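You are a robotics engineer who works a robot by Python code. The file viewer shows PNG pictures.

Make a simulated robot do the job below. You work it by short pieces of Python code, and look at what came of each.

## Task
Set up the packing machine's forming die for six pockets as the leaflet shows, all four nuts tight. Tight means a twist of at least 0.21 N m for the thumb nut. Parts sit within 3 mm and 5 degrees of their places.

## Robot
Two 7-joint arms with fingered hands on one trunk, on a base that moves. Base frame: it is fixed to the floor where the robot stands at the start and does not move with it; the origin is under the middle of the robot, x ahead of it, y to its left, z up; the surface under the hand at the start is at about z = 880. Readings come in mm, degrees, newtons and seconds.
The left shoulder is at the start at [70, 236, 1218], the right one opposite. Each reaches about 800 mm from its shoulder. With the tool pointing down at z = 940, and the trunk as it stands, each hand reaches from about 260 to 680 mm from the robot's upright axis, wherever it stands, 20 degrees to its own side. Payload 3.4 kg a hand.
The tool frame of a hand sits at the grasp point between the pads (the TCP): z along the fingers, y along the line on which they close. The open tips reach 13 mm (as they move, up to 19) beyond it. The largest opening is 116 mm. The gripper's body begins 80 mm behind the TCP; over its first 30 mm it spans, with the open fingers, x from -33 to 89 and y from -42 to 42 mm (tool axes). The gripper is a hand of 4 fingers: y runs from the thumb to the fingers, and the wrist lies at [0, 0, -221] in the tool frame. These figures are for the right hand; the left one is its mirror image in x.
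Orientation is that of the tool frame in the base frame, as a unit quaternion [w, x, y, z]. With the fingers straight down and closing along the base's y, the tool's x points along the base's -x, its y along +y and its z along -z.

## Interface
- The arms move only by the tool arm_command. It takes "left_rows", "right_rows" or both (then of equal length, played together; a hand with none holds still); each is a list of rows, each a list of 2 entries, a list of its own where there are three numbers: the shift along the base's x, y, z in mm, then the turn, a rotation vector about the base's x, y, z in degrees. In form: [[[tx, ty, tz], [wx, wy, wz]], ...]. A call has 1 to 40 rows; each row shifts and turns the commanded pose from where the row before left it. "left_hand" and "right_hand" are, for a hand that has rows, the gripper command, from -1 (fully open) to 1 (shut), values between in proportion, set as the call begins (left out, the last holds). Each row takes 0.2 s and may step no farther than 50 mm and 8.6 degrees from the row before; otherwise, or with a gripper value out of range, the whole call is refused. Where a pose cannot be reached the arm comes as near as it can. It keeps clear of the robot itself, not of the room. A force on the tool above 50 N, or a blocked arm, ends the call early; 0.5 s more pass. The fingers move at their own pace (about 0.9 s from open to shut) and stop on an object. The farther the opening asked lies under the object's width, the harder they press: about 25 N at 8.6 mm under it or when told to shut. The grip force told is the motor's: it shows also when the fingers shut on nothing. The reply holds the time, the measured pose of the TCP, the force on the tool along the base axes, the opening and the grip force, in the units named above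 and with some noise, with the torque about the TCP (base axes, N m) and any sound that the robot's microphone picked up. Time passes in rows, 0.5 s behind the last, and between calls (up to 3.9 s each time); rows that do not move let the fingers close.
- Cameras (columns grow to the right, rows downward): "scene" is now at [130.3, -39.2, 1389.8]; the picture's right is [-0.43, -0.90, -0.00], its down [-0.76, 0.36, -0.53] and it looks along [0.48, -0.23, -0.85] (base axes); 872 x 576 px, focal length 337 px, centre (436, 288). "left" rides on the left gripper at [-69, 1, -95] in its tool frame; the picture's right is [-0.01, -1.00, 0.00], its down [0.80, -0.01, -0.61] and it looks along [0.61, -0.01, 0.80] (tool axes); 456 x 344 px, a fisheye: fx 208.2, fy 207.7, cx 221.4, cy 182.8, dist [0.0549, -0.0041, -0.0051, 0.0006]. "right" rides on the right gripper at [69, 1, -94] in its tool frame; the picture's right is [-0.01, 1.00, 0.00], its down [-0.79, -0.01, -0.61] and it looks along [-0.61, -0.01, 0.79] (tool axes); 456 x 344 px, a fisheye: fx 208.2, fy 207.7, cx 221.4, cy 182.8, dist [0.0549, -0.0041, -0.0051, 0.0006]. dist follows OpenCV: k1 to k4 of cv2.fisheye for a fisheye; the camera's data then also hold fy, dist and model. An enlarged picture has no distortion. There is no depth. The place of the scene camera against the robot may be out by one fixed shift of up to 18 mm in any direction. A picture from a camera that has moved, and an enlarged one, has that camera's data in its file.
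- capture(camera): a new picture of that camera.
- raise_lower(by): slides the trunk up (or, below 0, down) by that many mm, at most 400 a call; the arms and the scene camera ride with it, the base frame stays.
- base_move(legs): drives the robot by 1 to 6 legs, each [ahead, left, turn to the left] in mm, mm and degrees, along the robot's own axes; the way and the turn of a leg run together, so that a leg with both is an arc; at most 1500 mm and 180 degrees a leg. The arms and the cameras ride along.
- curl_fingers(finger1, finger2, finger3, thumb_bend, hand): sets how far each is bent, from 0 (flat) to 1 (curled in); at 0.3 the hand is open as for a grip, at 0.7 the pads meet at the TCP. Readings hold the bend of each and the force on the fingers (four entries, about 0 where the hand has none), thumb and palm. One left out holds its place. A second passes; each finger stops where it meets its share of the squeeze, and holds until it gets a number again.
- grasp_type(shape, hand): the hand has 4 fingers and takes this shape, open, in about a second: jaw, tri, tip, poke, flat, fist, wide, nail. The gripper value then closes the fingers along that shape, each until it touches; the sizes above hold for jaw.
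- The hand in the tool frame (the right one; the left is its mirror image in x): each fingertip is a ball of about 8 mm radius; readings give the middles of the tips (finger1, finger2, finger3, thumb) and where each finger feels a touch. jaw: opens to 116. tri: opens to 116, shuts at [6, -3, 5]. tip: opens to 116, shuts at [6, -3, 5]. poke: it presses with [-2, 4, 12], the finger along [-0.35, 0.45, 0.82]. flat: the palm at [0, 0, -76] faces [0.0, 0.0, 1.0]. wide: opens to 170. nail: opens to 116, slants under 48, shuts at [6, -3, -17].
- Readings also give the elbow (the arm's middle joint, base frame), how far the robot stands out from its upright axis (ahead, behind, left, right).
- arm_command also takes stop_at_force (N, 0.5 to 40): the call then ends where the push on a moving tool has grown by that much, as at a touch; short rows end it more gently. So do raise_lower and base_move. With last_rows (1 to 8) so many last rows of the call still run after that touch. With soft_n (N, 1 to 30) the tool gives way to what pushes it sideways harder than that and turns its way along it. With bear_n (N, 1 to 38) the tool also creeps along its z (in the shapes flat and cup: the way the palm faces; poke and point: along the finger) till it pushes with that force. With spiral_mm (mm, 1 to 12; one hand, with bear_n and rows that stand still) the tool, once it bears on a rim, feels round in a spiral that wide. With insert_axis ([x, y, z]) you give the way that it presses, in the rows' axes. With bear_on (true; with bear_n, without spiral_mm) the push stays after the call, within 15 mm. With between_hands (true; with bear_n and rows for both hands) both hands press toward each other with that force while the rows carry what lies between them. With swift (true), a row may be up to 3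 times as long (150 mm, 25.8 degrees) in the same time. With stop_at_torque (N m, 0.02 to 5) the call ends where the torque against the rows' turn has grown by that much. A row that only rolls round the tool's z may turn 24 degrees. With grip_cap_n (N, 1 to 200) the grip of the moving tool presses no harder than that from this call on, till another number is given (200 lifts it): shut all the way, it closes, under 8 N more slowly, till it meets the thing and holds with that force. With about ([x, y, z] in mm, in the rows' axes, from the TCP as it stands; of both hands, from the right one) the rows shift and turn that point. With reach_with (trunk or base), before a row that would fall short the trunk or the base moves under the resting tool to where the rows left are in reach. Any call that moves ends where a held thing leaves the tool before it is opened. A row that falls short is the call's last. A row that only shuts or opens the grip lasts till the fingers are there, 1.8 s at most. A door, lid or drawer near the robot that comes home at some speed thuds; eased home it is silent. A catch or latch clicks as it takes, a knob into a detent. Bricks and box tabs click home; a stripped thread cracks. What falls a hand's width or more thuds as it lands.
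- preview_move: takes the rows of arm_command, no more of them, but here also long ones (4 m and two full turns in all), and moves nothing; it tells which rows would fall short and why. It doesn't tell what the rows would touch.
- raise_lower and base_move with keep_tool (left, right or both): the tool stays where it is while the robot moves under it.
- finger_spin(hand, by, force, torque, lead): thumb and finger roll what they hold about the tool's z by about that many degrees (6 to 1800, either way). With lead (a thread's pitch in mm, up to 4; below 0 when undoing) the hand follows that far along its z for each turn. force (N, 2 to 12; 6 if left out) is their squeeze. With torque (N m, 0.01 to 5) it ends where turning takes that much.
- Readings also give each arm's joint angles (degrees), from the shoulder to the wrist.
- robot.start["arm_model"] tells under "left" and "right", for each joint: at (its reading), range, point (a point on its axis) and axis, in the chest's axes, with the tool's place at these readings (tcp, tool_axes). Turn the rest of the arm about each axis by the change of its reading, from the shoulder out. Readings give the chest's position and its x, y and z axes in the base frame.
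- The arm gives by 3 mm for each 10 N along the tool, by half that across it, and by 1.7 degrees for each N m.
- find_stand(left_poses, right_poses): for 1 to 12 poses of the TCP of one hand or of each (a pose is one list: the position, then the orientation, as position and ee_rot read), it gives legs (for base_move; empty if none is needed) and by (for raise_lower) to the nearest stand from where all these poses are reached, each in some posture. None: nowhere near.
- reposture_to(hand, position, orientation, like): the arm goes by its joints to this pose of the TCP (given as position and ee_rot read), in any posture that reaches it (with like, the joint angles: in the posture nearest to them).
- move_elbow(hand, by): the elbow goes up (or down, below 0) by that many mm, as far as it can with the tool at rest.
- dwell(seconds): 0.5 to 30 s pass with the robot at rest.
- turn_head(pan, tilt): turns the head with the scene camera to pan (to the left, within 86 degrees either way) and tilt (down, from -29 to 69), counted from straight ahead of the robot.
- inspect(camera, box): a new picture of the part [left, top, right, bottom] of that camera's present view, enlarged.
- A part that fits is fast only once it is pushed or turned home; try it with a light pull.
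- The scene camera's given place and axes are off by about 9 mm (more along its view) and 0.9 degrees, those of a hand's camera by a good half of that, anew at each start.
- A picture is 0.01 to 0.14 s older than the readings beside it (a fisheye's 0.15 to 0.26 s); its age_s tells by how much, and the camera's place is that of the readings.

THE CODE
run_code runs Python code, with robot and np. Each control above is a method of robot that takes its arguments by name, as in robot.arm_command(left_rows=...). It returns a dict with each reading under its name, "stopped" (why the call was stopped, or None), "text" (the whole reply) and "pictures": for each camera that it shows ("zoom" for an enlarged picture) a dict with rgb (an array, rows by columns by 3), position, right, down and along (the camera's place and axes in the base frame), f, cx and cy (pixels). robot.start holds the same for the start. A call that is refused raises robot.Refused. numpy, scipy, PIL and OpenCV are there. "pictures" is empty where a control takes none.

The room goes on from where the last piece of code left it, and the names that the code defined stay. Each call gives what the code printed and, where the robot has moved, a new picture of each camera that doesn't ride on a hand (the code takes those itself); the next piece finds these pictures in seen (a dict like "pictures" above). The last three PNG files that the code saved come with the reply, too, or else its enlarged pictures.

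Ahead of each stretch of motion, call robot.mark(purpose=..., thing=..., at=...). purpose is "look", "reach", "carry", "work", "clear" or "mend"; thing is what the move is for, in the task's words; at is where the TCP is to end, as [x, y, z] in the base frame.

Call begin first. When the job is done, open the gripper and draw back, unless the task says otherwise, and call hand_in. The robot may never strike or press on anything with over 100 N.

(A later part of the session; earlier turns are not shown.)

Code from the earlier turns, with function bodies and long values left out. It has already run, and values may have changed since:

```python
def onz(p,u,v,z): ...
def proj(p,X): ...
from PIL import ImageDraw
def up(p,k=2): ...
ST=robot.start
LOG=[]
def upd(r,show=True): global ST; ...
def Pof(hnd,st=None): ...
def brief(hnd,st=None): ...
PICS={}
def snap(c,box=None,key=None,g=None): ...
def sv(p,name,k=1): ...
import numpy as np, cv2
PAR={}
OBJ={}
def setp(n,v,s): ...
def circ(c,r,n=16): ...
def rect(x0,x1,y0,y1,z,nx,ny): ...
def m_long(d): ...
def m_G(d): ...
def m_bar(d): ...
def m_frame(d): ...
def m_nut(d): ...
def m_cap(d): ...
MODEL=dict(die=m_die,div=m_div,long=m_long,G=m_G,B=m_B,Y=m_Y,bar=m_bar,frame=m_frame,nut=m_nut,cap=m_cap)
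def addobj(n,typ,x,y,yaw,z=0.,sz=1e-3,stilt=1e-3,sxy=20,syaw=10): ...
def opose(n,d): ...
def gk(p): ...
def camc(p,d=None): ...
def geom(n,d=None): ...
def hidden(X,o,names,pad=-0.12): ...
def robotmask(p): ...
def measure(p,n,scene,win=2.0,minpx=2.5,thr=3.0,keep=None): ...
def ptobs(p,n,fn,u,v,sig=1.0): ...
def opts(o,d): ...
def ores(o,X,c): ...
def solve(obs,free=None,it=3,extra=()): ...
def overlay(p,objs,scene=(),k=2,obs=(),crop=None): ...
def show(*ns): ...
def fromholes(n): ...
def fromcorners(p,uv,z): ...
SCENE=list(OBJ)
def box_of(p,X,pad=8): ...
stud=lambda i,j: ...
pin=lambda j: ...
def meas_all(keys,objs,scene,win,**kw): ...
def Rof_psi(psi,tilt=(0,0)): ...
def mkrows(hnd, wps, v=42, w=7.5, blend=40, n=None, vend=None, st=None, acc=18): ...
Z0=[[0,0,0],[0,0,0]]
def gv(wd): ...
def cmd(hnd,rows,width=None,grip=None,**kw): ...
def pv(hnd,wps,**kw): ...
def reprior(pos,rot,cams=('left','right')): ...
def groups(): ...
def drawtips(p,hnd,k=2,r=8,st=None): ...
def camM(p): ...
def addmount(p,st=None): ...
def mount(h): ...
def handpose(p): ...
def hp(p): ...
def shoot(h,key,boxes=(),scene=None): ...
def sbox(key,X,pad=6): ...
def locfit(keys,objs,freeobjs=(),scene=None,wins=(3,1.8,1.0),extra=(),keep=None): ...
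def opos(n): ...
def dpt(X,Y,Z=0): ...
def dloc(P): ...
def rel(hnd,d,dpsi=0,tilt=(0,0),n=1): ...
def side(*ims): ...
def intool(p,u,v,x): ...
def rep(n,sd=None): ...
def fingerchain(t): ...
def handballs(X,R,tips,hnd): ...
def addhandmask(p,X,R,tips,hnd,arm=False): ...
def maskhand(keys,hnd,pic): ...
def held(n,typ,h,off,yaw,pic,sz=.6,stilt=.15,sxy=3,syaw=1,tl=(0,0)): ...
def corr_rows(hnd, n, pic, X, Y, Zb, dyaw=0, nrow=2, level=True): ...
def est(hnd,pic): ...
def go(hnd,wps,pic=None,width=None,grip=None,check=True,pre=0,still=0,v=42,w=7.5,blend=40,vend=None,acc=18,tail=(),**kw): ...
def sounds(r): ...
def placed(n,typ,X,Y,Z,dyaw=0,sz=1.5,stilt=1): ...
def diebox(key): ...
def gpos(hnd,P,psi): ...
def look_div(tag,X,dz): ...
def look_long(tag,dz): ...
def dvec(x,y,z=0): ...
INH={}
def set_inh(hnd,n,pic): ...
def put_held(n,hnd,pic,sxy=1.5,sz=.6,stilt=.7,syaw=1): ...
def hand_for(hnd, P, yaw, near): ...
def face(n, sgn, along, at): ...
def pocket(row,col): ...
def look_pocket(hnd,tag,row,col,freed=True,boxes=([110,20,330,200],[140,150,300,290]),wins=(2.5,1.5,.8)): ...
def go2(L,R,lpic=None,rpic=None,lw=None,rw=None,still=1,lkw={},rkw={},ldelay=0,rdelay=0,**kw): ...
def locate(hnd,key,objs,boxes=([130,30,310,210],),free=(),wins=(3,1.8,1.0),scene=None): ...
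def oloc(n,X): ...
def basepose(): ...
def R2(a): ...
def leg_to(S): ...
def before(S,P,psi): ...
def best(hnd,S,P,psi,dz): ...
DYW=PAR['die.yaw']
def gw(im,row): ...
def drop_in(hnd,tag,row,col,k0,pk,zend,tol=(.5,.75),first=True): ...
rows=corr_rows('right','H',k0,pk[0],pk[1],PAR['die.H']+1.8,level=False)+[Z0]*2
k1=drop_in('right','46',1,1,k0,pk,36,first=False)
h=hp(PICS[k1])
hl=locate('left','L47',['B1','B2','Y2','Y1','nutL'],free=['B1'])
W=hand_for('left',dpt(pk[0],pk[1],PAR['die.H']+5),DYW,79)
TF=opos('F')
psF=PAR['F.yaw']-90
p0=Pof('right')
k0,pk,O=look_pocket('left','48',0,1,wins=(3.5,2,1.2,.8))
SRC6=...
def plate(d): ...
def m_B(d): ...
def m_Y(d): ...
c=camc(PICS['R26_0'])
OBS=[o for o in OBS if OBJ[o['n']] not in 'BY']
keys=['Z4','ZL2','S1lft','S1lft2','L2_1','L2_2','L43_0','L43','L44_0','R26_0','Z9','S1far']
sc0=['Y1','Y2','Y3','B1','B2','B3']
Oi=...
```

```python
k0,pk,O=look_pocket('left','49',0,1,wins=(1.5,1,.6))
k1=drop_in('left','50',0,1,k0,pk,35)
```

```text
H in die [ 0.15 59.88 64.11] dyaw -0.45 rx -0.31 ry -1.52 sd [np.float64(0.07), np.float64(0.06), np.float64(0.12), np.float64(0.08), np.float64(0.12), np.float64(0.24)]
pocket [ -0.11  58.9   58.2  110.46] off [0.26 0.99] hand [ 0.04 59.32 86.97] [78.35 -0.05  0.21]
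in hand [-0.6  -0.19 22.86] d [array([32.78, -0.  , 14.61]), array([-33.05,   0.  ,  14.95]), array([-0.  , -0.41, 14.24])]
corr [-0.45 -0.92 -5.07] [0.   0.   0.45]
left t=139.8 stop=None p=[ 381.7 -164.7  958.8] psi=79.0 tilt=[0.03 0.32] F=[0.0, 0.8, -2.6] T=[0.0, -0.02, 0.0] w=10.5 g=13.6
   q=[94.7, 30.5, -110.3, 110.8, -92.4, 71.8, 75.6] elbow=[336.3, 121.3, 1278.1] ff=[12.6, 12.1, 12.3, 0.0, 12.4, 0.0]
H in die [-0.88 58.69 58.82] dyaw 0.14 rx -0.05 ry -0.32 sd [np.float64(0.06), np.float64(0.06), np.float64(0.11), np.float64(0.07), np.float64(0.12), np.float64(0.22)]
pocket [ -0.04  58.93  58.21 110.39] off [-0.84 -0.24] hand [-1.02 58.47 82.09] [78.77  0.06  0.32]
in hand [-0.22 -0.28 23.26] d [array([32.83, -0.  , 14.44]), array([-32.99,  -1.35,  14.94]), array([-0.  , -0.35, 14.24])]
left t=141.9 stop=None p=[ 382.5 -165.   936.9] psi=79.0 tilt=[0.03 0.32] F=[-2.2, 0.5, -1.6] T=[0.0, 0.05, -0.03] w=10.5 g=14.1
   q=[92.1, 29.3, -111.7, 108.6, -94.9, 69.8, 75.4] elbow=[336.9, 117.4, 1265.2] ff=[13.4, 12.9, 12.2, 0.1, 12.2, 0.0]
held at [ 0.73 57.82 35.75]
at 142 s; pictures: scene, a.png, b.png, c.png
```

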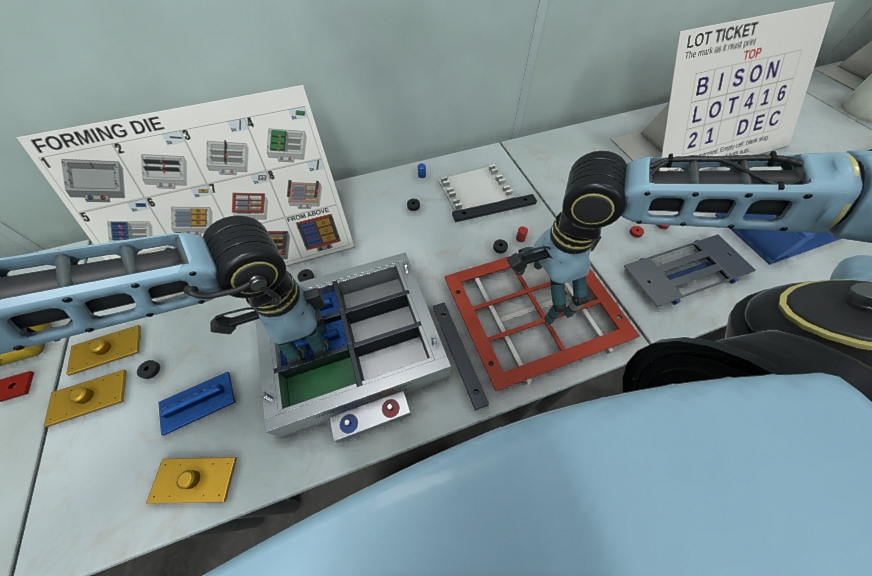

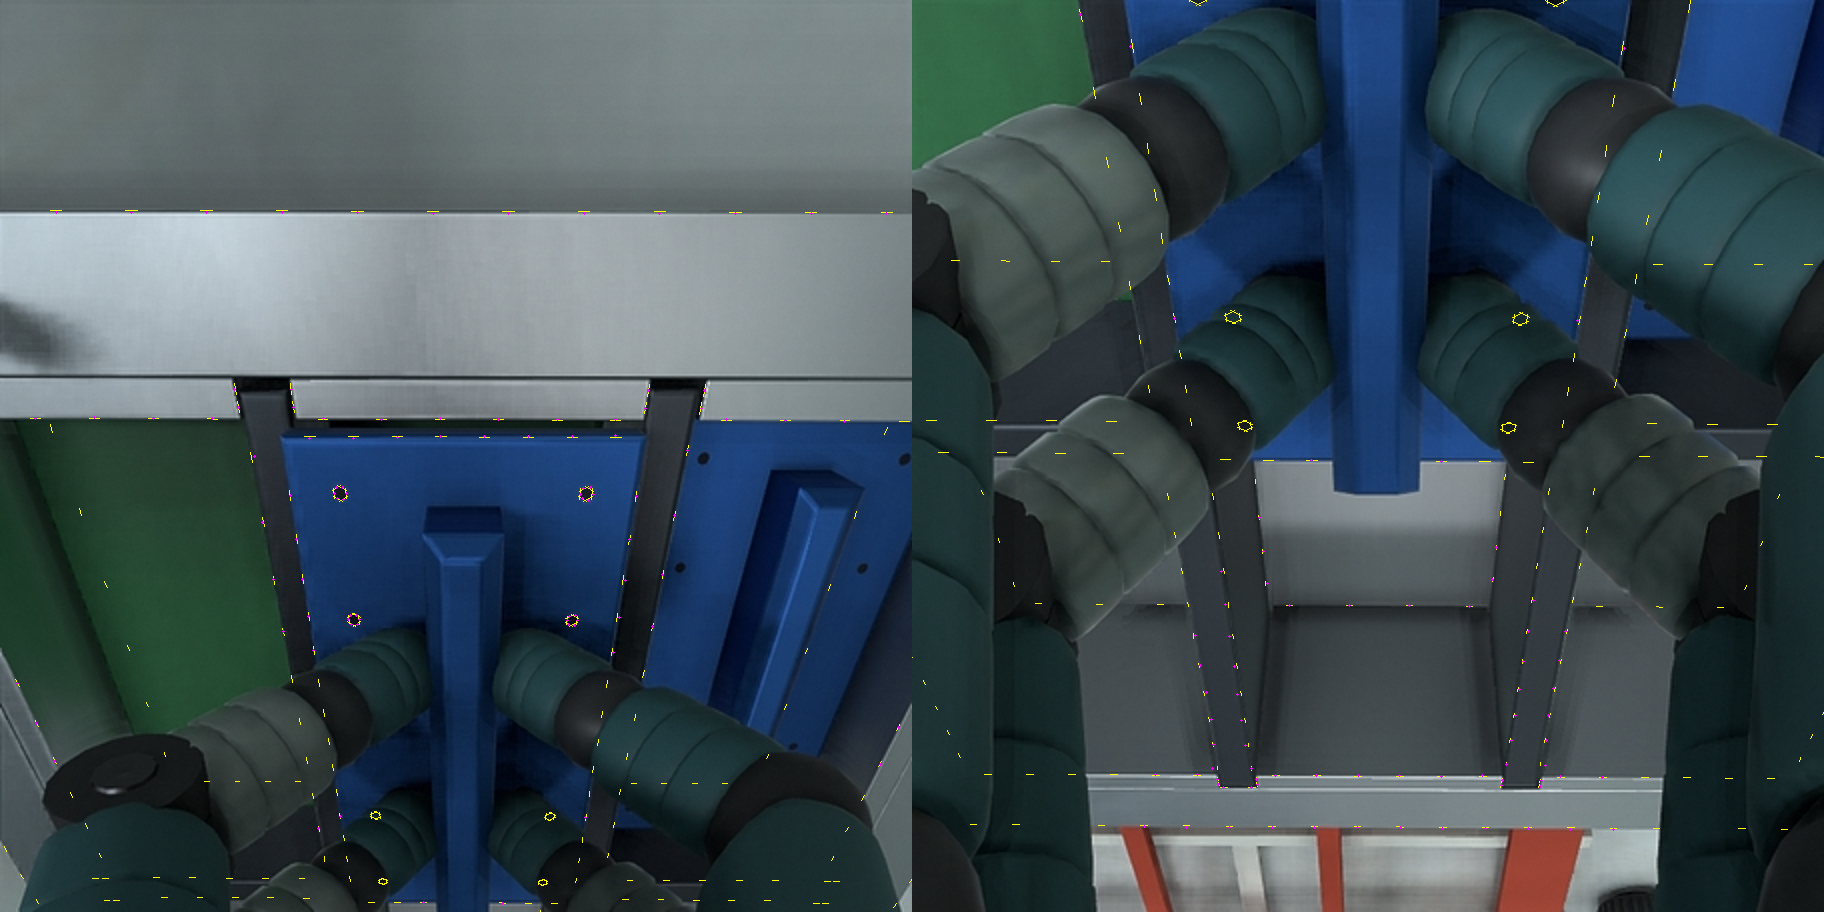

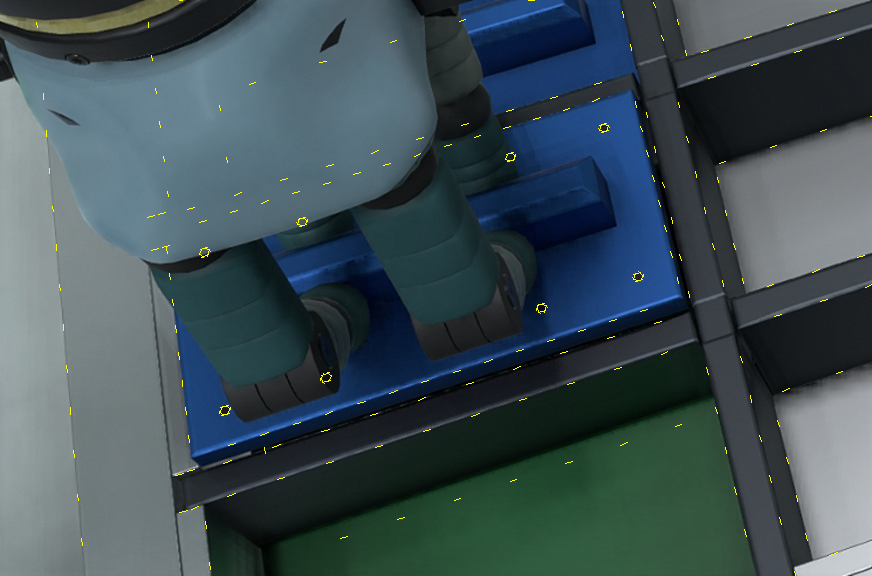

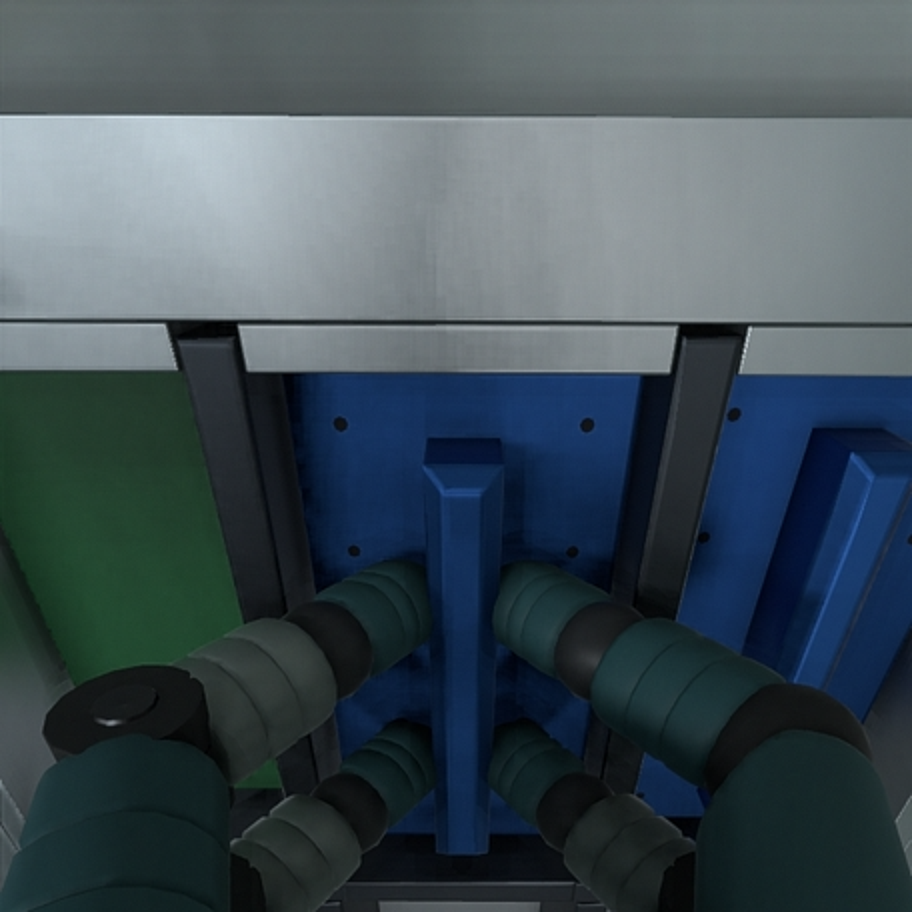

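```python
h=hp(PICS[k1])
robot.mark(purpose='clear',thing='blue insert',at=[h[0],h[1],990])
cmd('left',[Z0],width=16); placed('b_mid','B',0,59,29)
TB=opos('B2'); psB=PAR['B2.yaw']+90; GB=gpos('left',TB+[0,0,23.8],psB)
robot.mark(purpose='reach',thing='blue insert',at=GB.tolist())
go('left',[(h[0],h[1],993,h[3]),(GB[0],GB[1],990,psB),(*(GB+[0,0,24]),psB)],pic=k1,blend=[25,40],vend=8,still=1)
hl=locate('left','L51',['B2','Y3','die','nutL']); print(Rof_psi(psB).inv().apply(hl[:3]-TB),hl[3:])
go('left',[(*GB,psB)],pic='L51',width=24,v=7,acc=5,vend=4,still=1)
hl=locate('left','L52',['B2','Y3','die','nutL']); e=Rof_psi(psB).inv().apply(hl[:3]-TB); print(e,hl[3:])
assert abs(-e[2]-23.8)<1.6 and abs(e[1])<3.5
cmd('left',[Z0],grip=1,grip_cap_n=14)
hl=locate('left','L53',['B2','Y3','die','nutL'],free=['B2']); set_inh('left','B2','L53'); print(INH['left'][2]); SCENE.remove('B2')
assert min(np.array(ST['left_finger forces'])[[0,1,2,4]])>8
pk=pocket(-1,1); W=hand_for('left',dpt(pk[0],pk[1],PAR['die.H']+5),DYW,79)
robot.mark(purpose='carry',thing='blue insert',at=(W[:3]-[0,0,25]).tolist())
go('left',[(hl[0],hl[1],1002,hl[3]),(W[0],W[1],1002,*W[3:]),tuple(W)],pic='L53',blend=[30,20],vend=7,still=2)
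k0,pk,O=look_pocket('left','54',-1,1,wins=(2.5,1.5,1,.6))
```

```text
left t=142.7 stop=None p=[ 384.  -165.9  936.5] psi=79.0 tilt=[0.03 0.32] F=[0.1, -0.4, -0.2] T=[-0.02, -0.02, 0.06] w=14.9 g=0.1
   q=[92.0, 29.2, -111.8, 108.6, -95.0, 69.7, 75.6] elbow=[336.9, 117.4, 1265.2] ff=[0.1, 0.2, 0.1, 0.0, 0.1, 0.1]
left t=145.9 stop=None p=[409.7  38.9 923.4] psi=86.0 tilt=[-0.01 -0.16] F=[0.2, 0.4, 0.0] T=[0.04, 0.0, 0.01] w=16.8 g=0.0
   q=[96.7, 66.2, -120.2, 116.6, -98.9, 67.2, 54.3] elbow=[237.5, 264.4, 1266.3] ff=[0.0, 0.0, 0.0, 0.0, 0.0, 0.0]
[ -0.7   -1.98 -45.39] [85.96  0.04 -0.04]
left t=147.1 stop=None p=[407.5  38.4 902.2] psi=86.5 tilt=[0. 0.] F=[0.0, -0.8, -0.1] T=[0.01, 0.0, 0.0] w=24.2 g=0.1
   q=[93.8, 64.9, -121.0, 115.0, -100.9, 64.4, 55.5] elbow=[240.5, 260.4, 1260.8] ff=[0.0, 0.0, 0.0, 0.1, 0.1, 0.1]
[ -0.01  -1.2  -26.21] [86.45 -0.08 -0.02]
Traceback (most recent call last):
  File "code70", line 11, in <module>
    assert abs(-e[2]-23.8)<1.6 and abs(e[1])<3.5
           ^^^^^^^^^^^^^^^^^^^^^^^^^^^^^^^^^^^^^
AssertionError
at 147 s; pictures: scene, 477_zoom.png, 481_zoom.png
```

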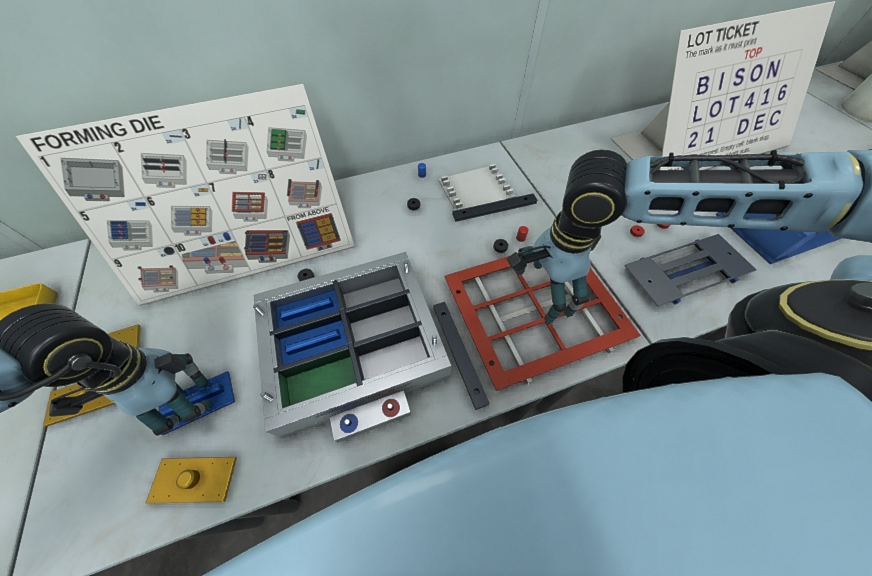

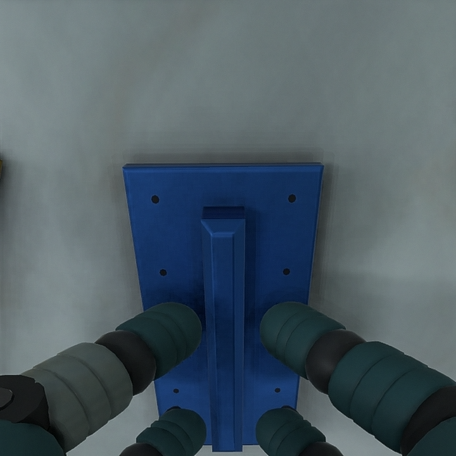

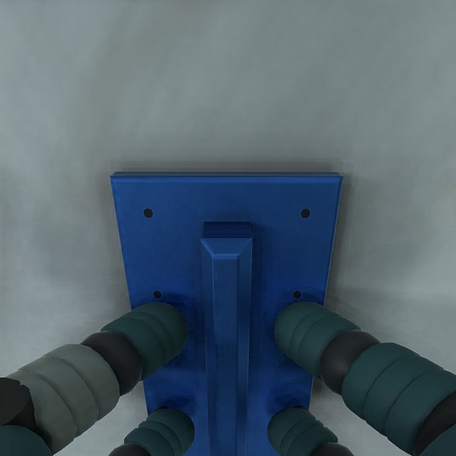

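```python
cmd('left',rel('left',[0,0,-1.7]))
cmd('left',[Z0],grip=1,grip_cap_n=14)
hl=locate('left','L53',['B2','Y3','die','nutL'],free=['B2']); set_inh('left','B2','L53'); print(INH['left'][2]); SCENE.remove('B2')
assert min(np.array(ST['left_finger forces'])[[0,1,2,4]])>8
pk=pocket(-1,1); W=hand_for('left',dpt(pk[0],pk[1],PAR['die.H']+5),DYW,79)
robot.mark(purpose='carry',thing='blue insert',at=(W[:3]-[0,0,25]).tolist())
go('left',[(hl[0],hl[1],1002,hl[3]),(W[0],W[1],1002,*W[3:]),tuple(W)],pic='L53',blend=[30,20],vend=7,still=2)
k0,pk,O=look_pocket('left','54',-1,1,wins=(2.5,1.5,1,.6))
```

```text
left t=147.5 stop=None p=[407.6  38.8 902.1] psi=86.5 tilt=[-0.   -0.16] F=[0.5, -0.2, 1.4] T=[0.01, -0.02, 0.02] w=24.3 g=0.2
   q=[93.7, 64.8, -121.0, 114.9, -101.0, 64.2, 55.5] elbow=[243.5, 257.9, 1258.1] ff=[0.1, 0.3, 0.7, 0.0, 0.4, 0.1]
left t=148.4 stop=None p=[407.4  38.7 902.3] psi=86.5 tilt=[-0.   -0.16] F=[0.1, 0.1, 2.2] T=[-0.01, -0.03, 0.01] w=10.3 g=2.1
   q=[93.7, 64.8, -121.0, 114.9, -101.1, 64.2, 55.5] elbow=[243.5, 257.9, 1258.1] ff=[1.3, 1.4, 1.6, 0.0, 1.6, 0.0]
[-0.58  1.02 23.59]
Traceback (most recent call last):
  File "code71", line 5, in <module>
    assert min(np.array(ST['left_finger forces'])[[0,1,2,4]])>8
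           ^^^^^^^^^^^^^^^^^^^^^^^^^^^^^^^^^^^^^^^^^^^^^^^^^^^^
AssertionError
at 148 s; pictures: scene, 486_zoom.png
```

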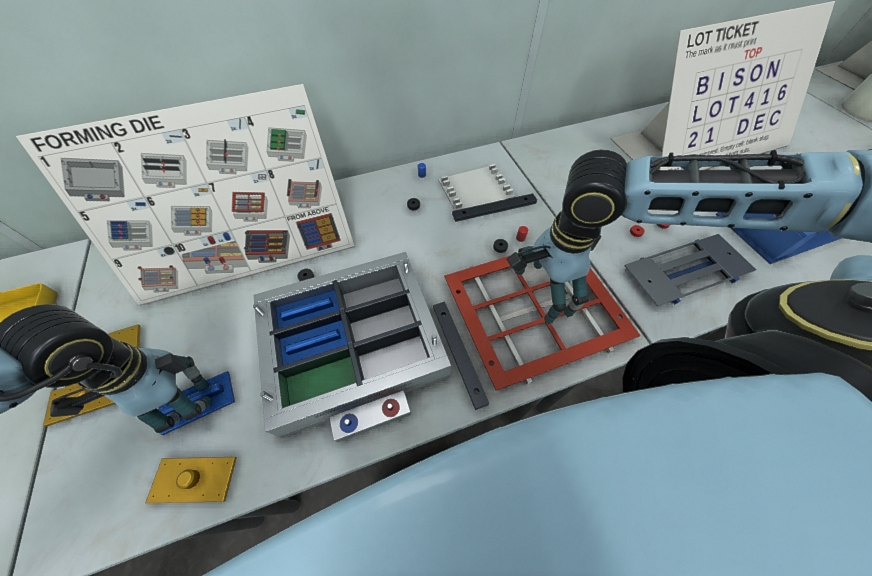

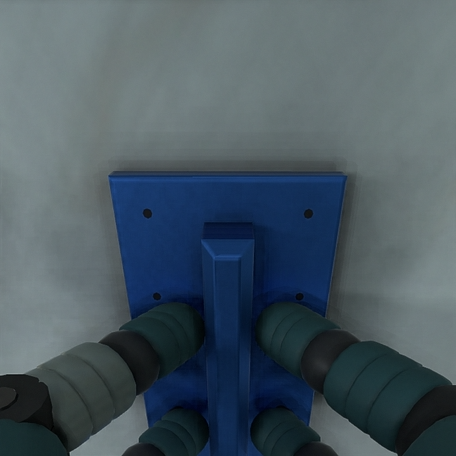

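```python
cmd('left',[Z0]*2)
assert min(np.array(ST['left_finger forces'])[[0,1,2,4]])>8
hl=locate('left','L53',['Y3','die','nutL']+['B2'],scene=SCENE)
pk=pocket(-1,1); W=hand_for('left',dpt(pk[0],pk[1],PAR['die.H']+5),DYW,79)
robot.mark(purpose='carry',thing='blue insert',at=(W[:3]-[0,0,25]).tolist())
go('left',[(hl[0],hl[1],1002,hl[3]),(W[0],W[1],1002,*W[3:]),tuple(W)],pic='L53',blend=[30,20],vend=7,still=2)
k0,pk,O=look_pocket('left','54',-1,1,wins=(2.5,1.5,1,.6))
```

```text
left t=148.9 stop=None p=[407.5  38.7 901.6] psi=86.5 tilt=[0. 0.] F=[0.8, 0.6, 0.7] T=[-0.02, 0.02, 0.02] w=10.5 g=14.0
   q=[93.6, 64.8, -121.0, 114.8, -101.0, 64.2, 55.5] elbow=[243.5, 257.9, 1258.1] ff=[12.4, 12.0, 12.9, 0.0, 11.2, 0.0]
left t=152.3 stop=None p=[ 318.7 -151.   962.1] psi=79.0 tilt=[0.02 0.16] F=[-0.2, -0.2, -2.3] T=[-0.02, 0.04, 0.01] w=10.4 g=14.3
   q=[97.6, 33.9, -112.1, 125.7, -95.5, 71.7, 87.3] elbow=[330.2, 138.1, 1282.1] ff=[11.8, 11.5, 12.1, 0.0, 11.5, 0.1]
H in die [-65.53  58.52  62.32] dyaw -0.13 rx 0.03 ry 0.23 sd [np.float64(0.07), np.float64(0.06), np.float64(0.13), np.float64(0.08), np.float64(0.13), np.float64(0.25)]
pocket [-66.09  58.94  58.04 110.38] off [ 0.57 -0.42] hand [-64.93  57.93  85.08] [78.97 -0.04 -0.05]
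in hand [-0.61  0.61 22.76] d [array([33.31, -0.  , 14.56]), array([-33.17,  -1.36,  14.84]), array([-0.  , -0.42, 14.44])]
at 152 s; pictures: scene, a.png, b.png
```

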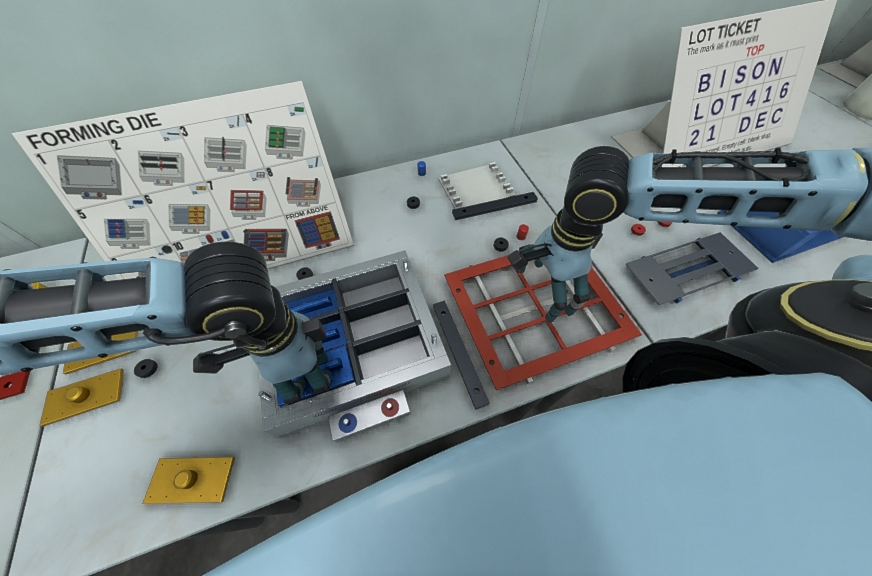

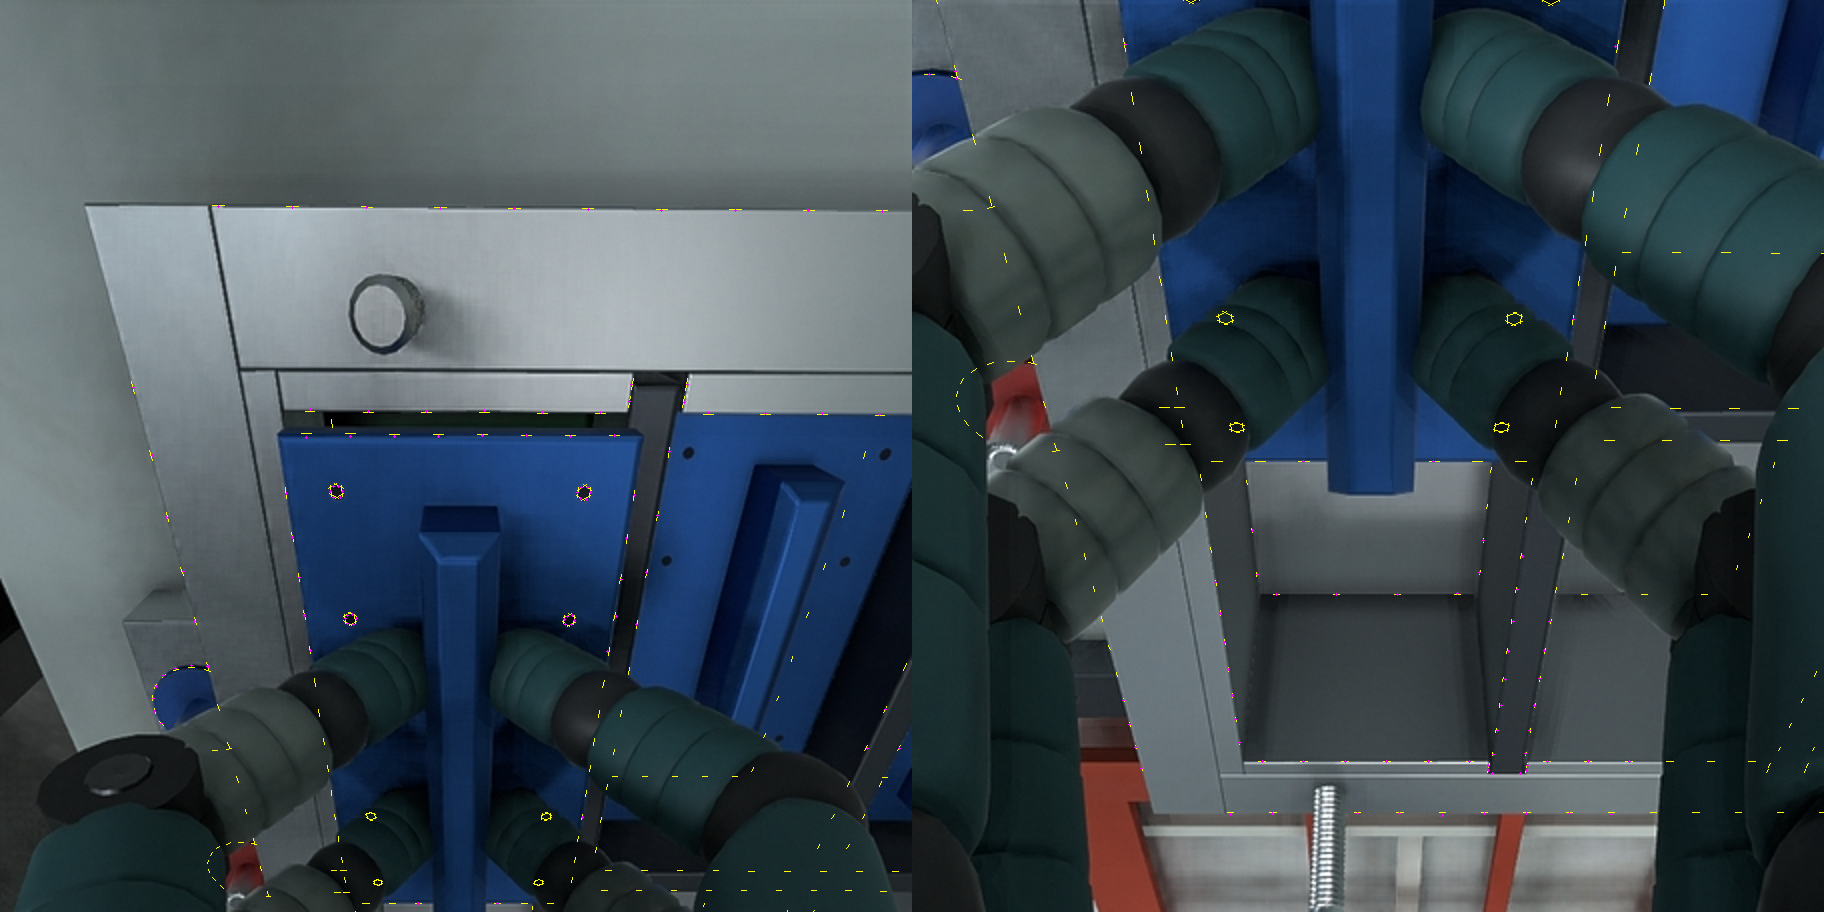

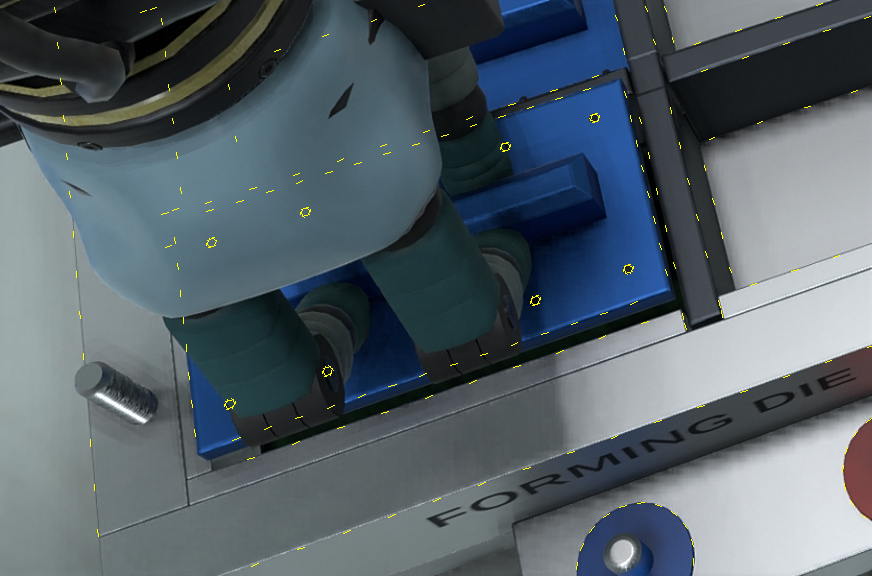

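```python
k1=drop_in('left','55',-1,1,k0,pk,35,first=False)
if k1 and dloc(opos('H'))[2]<41:
    h=hp(PICS[k1]); robot.mark(purpose='clear',thing='blue insert',at=[h[0],h[1],1000])
    cmd('left',[Z0],width=16); placed('b_front','B',-66.1,59,29)
    TY=opos('Y3'); psY=PAR['Y3.yaw']; print(TY,psY)
```

```text
left t=154.6 stop=None p=[ 318.4 -151.2  936.5] psi=79.0 tilt=[0.09 0.07] F=[-1.0, 0.6, -1.5] T=[-0.01, -0.02, -0.01] w=10.4 g=14.3
   q=[94.4, 32.8, -114.5, 124.1, -99.8, 69.6, 88.0] elbow=[331.6, 133.2, 1266.9] ff=[11.9, 11.6, 12.1, 0.0, 11.8, 0.1]
held at [-66.74  59.52  36.5 ]
left t=155.3 stop=None p=[ 318.5 -151.4  937. ] psi=79.0 tilt=[0. 0.] F=[0.5, -0.8, 0.1] T=[0.0, 0.01, 0.01] w=13.8 g=0.0
   q=[94.5, 32.8, -114.5, 124.1, -99.8, 69.6, 88.0] elbow=[331.6, 133.2, 1266.9] ff=[0.0, 0.0, 0.2, 0.1, 0.1, 0.0]
[293.88  64.49 878.42] -30.127811559274257
at 155 s; pictures: scene, c.png
```

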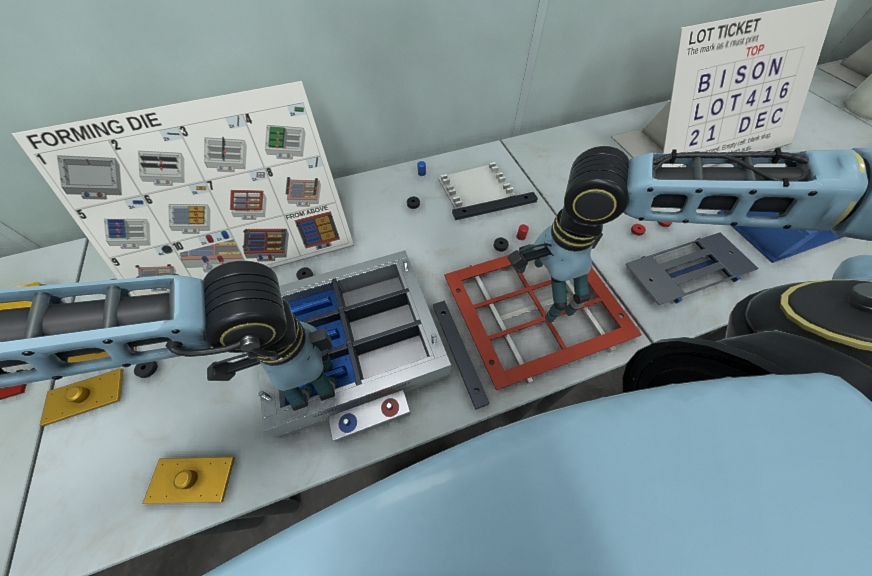

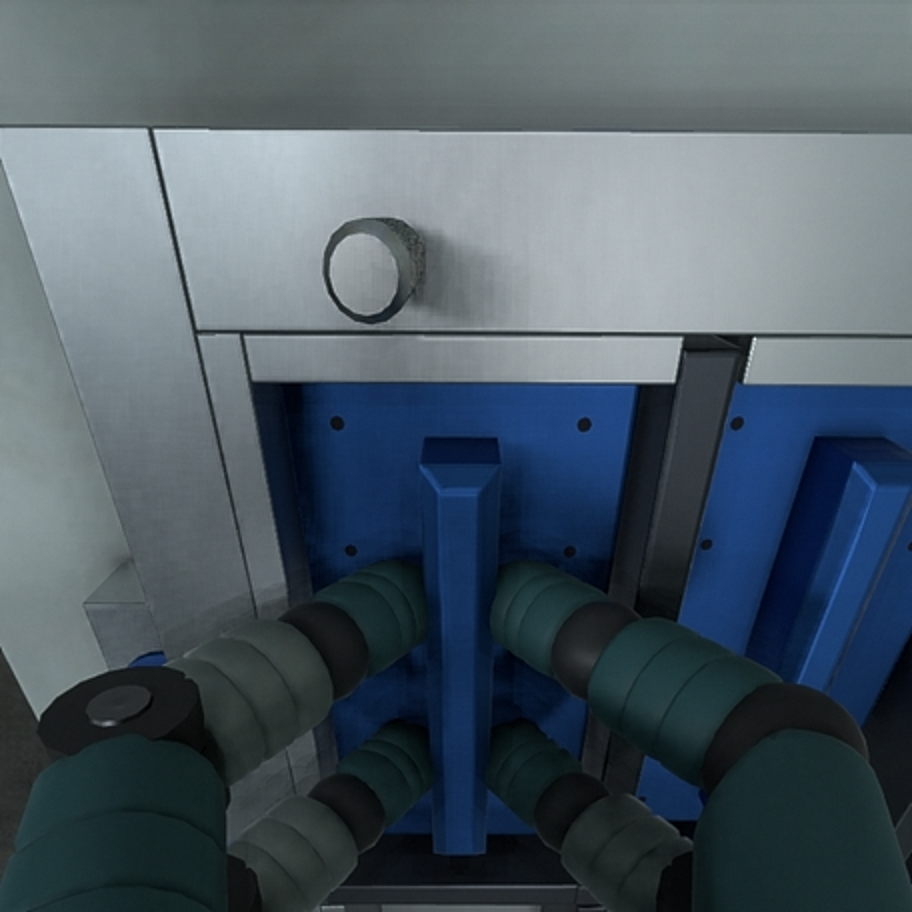

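```python
for l in LOG:
    for hnd in ('left','right'):
        f=np.array(l[hnd+'_finger forces'])
        if hnd+'_touch' in l and f.max()<8: print(l['clock'],hnd,l[hnd+'_width'],l[hnd+'_touch'],l[hnd+'_fingertips'],f)
s=snap('scene',box_of(snap('scene'),[opos('Y3')+[40,40,0],opos('Y3')+[-40,-40,30]]),'kn'); locfit(['kn'],['Y3'],wins=(3,1.5,.7))
im=up(s); d=ImageDraw.Draw(im); c=camc(s)
for r_,z_,col in [(11.5,6.6,'red'),(11.5,18,'cyan'),(9,20.5,'white')]:
    d.line([tuple(q) for q in proj(c,circ(opos('Y3')+[0,0,z_],r_,60)[0])*2],fill=col)
im.save('a.png')
```

```text
94.6 left 67.1 [None, None, None, [-19.2, -45.0, 13.1]] [[-19.3, 41.2, 5.3], [19.9, 41.2, 4.8], [19.2, -41.5, 5.5], [-19.0, -41.3, 4.8]] [0.  0.  0.  0.1 1.9 0. ]
105.5 left 67.1 [None, None, [16.3, -46.1, 12.6], None] [[-19.1, 42.3, 5.0], [19.5, 41.7, 4.8], [19.5, -41.7, 4.8], [-19.0, -42.3, 4.0]] [0.  0.  0.9 0.  0.  0. ]
119.3 left 66.4 [[-19.0, 47.5, 13.3], None, None, None] [[-18.5, 42.9, 5.0], [18.8, 42.5, 4.3], [19.2, -40.6, 4.4], [-18.0, -40.8, 3.3]] [3.1 0.  0.1 0.1 0.  0. ]
147.5 left 24.3 [None, [17.7, 21.3, 13.2], [17.8, -21.4, 14.1], [-19.0, -21.1, 13.7]] [[-18.9, 18.9, 3.6], [19.7, 21.0, 3.6], [19.0, -19.6, 4.5], [-18.7, -19.5, 3.5]] [0.1 0.3 0.7 0.  0.4 0.1]
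148.4 left 10.3 [[-18.1, 10.4, 9.4], [18.8, 9.4, 8.7], [17.0, -9.9, 10.1], [-19.2, -9.6, 8.7]] [[-19.5, 13.1, 5.5], [19.6, 14.1, 4.9], [19.3, -13.1, 5.2], [-19.0, -12.8, 5.2]] [1.3 1.4 1.6 0.  1.6 0. ]
at 155 s; pictures: a.png
```

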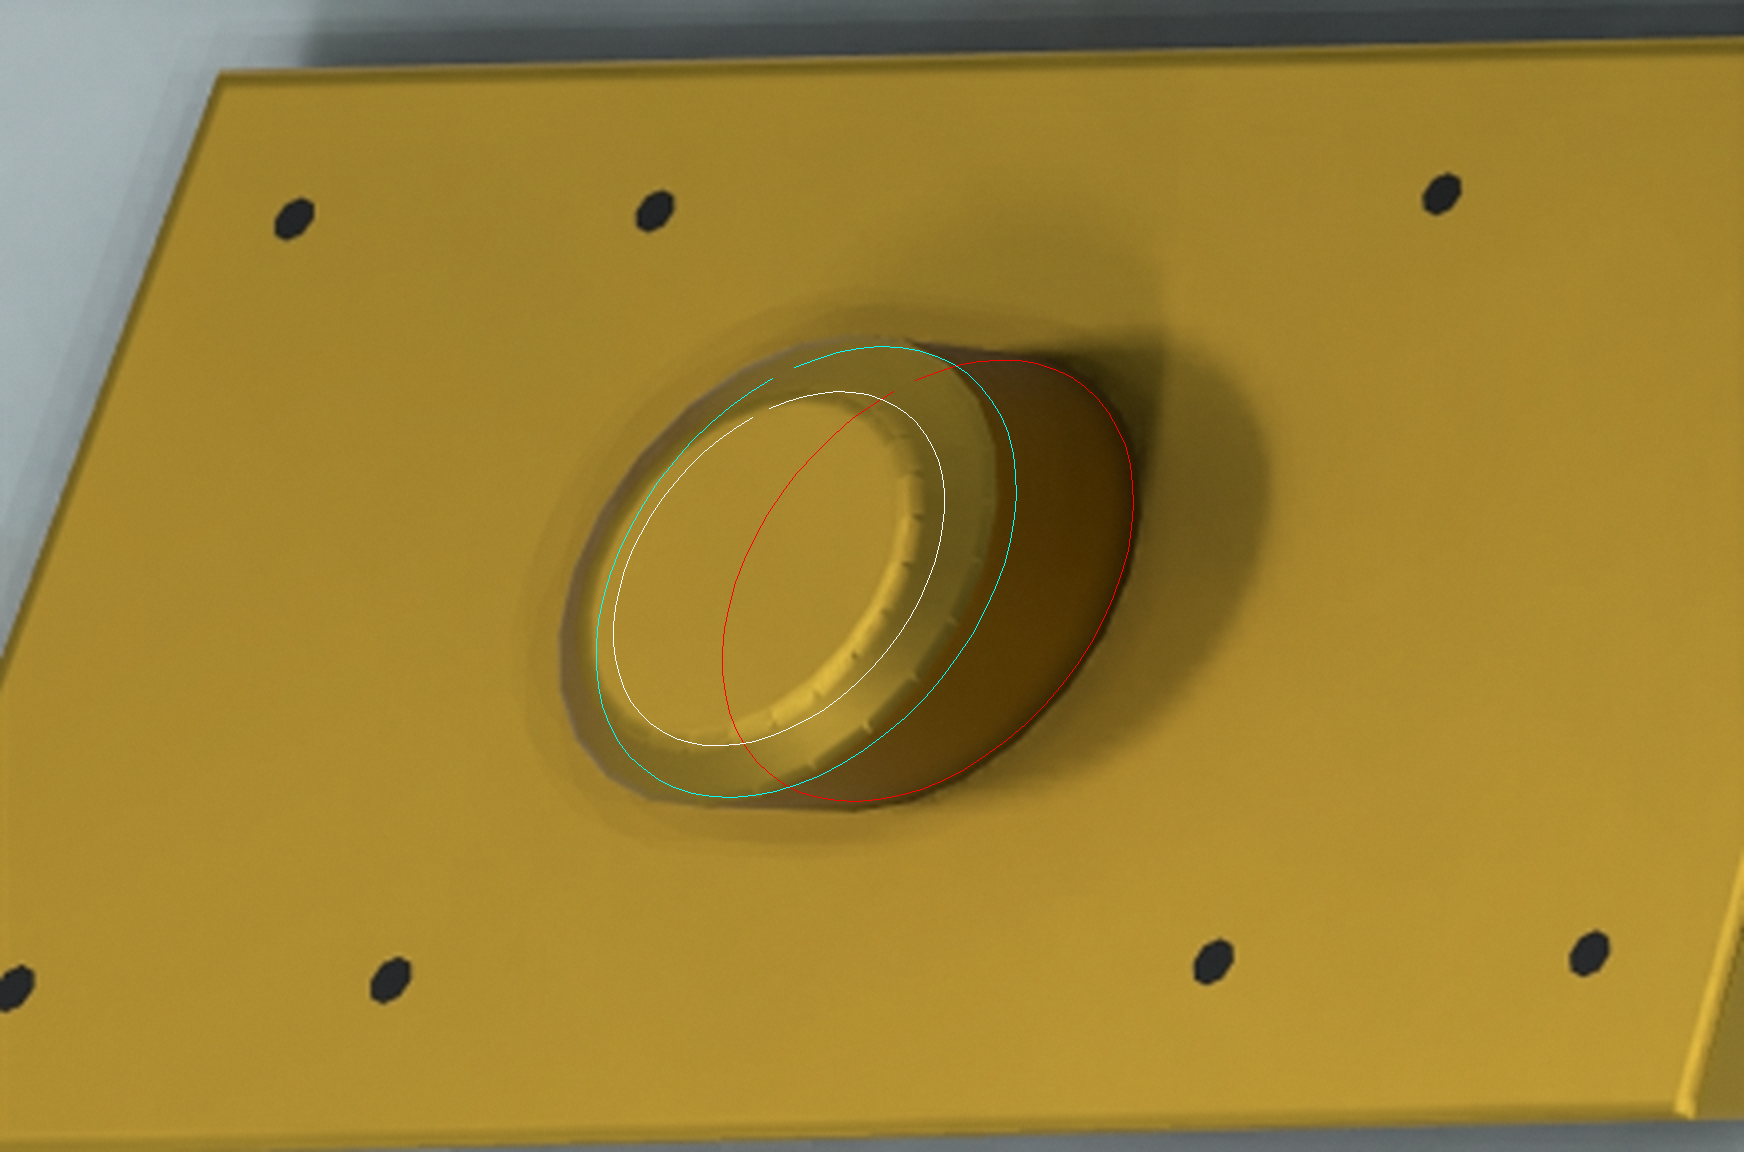

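```python
setp('Y.r',12,.1); setp('Y.rh',17,.1)
robot.mark(purpose='reach',thing='yellow insert',at=(TY+[0,0,25]).tolist())
wps=[(h[0],h[1],992,h[3]),(*dpt(-85,190,112),20),(TY[0],TY[1],940,psY)]
pv('left',wps+[(TY[0],TY[1],903,psY)],blend=[22,40,10])
go('left',wps,pic=k1,blend=[22,40],vend=8)
r=upd(robot.grasp_type(shape='tip',hand='left')); print(r['text'])
shoot('left','L56'); sv(PICS['L56'],'a.png',2)
sbox('tmp',[TY+[60,90,0],TY+[-60,-90,0],TY+[0,60,170]]); sv(PICS['tmp'],'b.png')
diebox('S56'); locfit(['S56'],['die','d1','d2','d3']); O,sd=locfit(['S56'],['die','b_front','b_mid','b_back'],['b_front','b_mid','b_back'],wins=(1.5,.8)); [rep(n) for n in ('b_front','b_mid','b_back')]; overlay(PICS['S56'],['die','d1','d2','d3','b_front','b_mid','b_back'],k=2).save('c.png')
```

```text
every row is in reach
left t=159.7 stop=None p=[294.   64.2 937.6] psi=-29.8 tilt=[-0.44  0.12] F=[0.3, 0.3, -0.2] T=[-0.01, 0.02, 0.02] w=14.9 g=0.0
   q=[98.0, 90.9, -123.4, 142.0, -110.2, 74.5, -59.3] elbow=[129.0, 307.2, 1248.5] ff=[0.0, 0.0, 0.1, 0.1, 0.0, 0.0]
clock: 160.6
left_position: [294.1, 64.1, 937.7]
left_ee_rot: [0.0, 0.257, 0.966, -0.004]
left_contact_force: [-0.4, -0.1, -0.2]
left_wrist_torque: [0.01, -0.02, -0.01]
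left_width: 115.1
left_gripper_force: 0.0
left_shape: tip
left_bend: [0.31, 0.31, 0.31, 0.3]
left_finger forces: [0.0, 0.1, 0.1, 0.0, 0.1, 0.0]
left_fingertips: [[-19.5, 64.5, 4.9], [18.6, 64.0, 5.2], [18.8, -64.2, 5.7], [-18.6, -64.7, 5.0]]
left_joint angles: [98.0, 90.9, -123.4, 142.0, -110.2, 74.5, -59.2]
left_elbow: [129.0, 307.2, 1248.5]
right_position: [256.1, -545.7, 948.2]
right_ee_rot: [-0.002, 0.774, 0.633, 0.002]
right_contact_force: [0.4, 0.2, -0.2]
right_wrist_torque: [-0.01, -0.02, -0.01]
right_width: 88.9
right_gripper_force: 0.0
right_shape: jaw
right_bend: [0.4, 0.4, 0.4, 0.39]
right_finger forces: [0.1, 0.0, 0.1, 0.0, 0.0, 0.0]
right_fingertips: [[19.1, 51.3, 5.3], [-19.4, 51.6, 4.6], [-19.1, -51.8, 5.0], [19.1, -51.8, 4.7]]
right_joint angles: [56.9, 90.9, -77.4, 134.4, 75.8, -74.9, 50.0]
right_elbow: [8.8, -704.6, 1255.4]
trunk travel left (down, up): [-768.0, 172.0]
robot x, y, heading: [-26.2, -192.1, -6.9]
stands out: [390.0, 263.0, 575.0, 575.0]
chest position: [-22.0, -187.9, 1263.0]
chest axes: [[0.993, -0.1183, -0.0013], [0.1183, 0.993, 0.0001], [0.0013, -0.0002, 1.0]]
head pan, tilt: [-25.4, 57.7]
b_front in die [-66.15  59.33  29.15] dyaw -0.09 rx -0.27 ry -0.04 sd 
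b_mid in die [ 0.72 58.61 28.92] dyaw -0.00 rx -0.15 ry -0.58 sd 
b_back in die [67.08 58.71 28.97] dyaw -0.02 rx 0.08 ry 0.38 sd
at 161 s; pictures: scene, a.png, b.png, c.png
```

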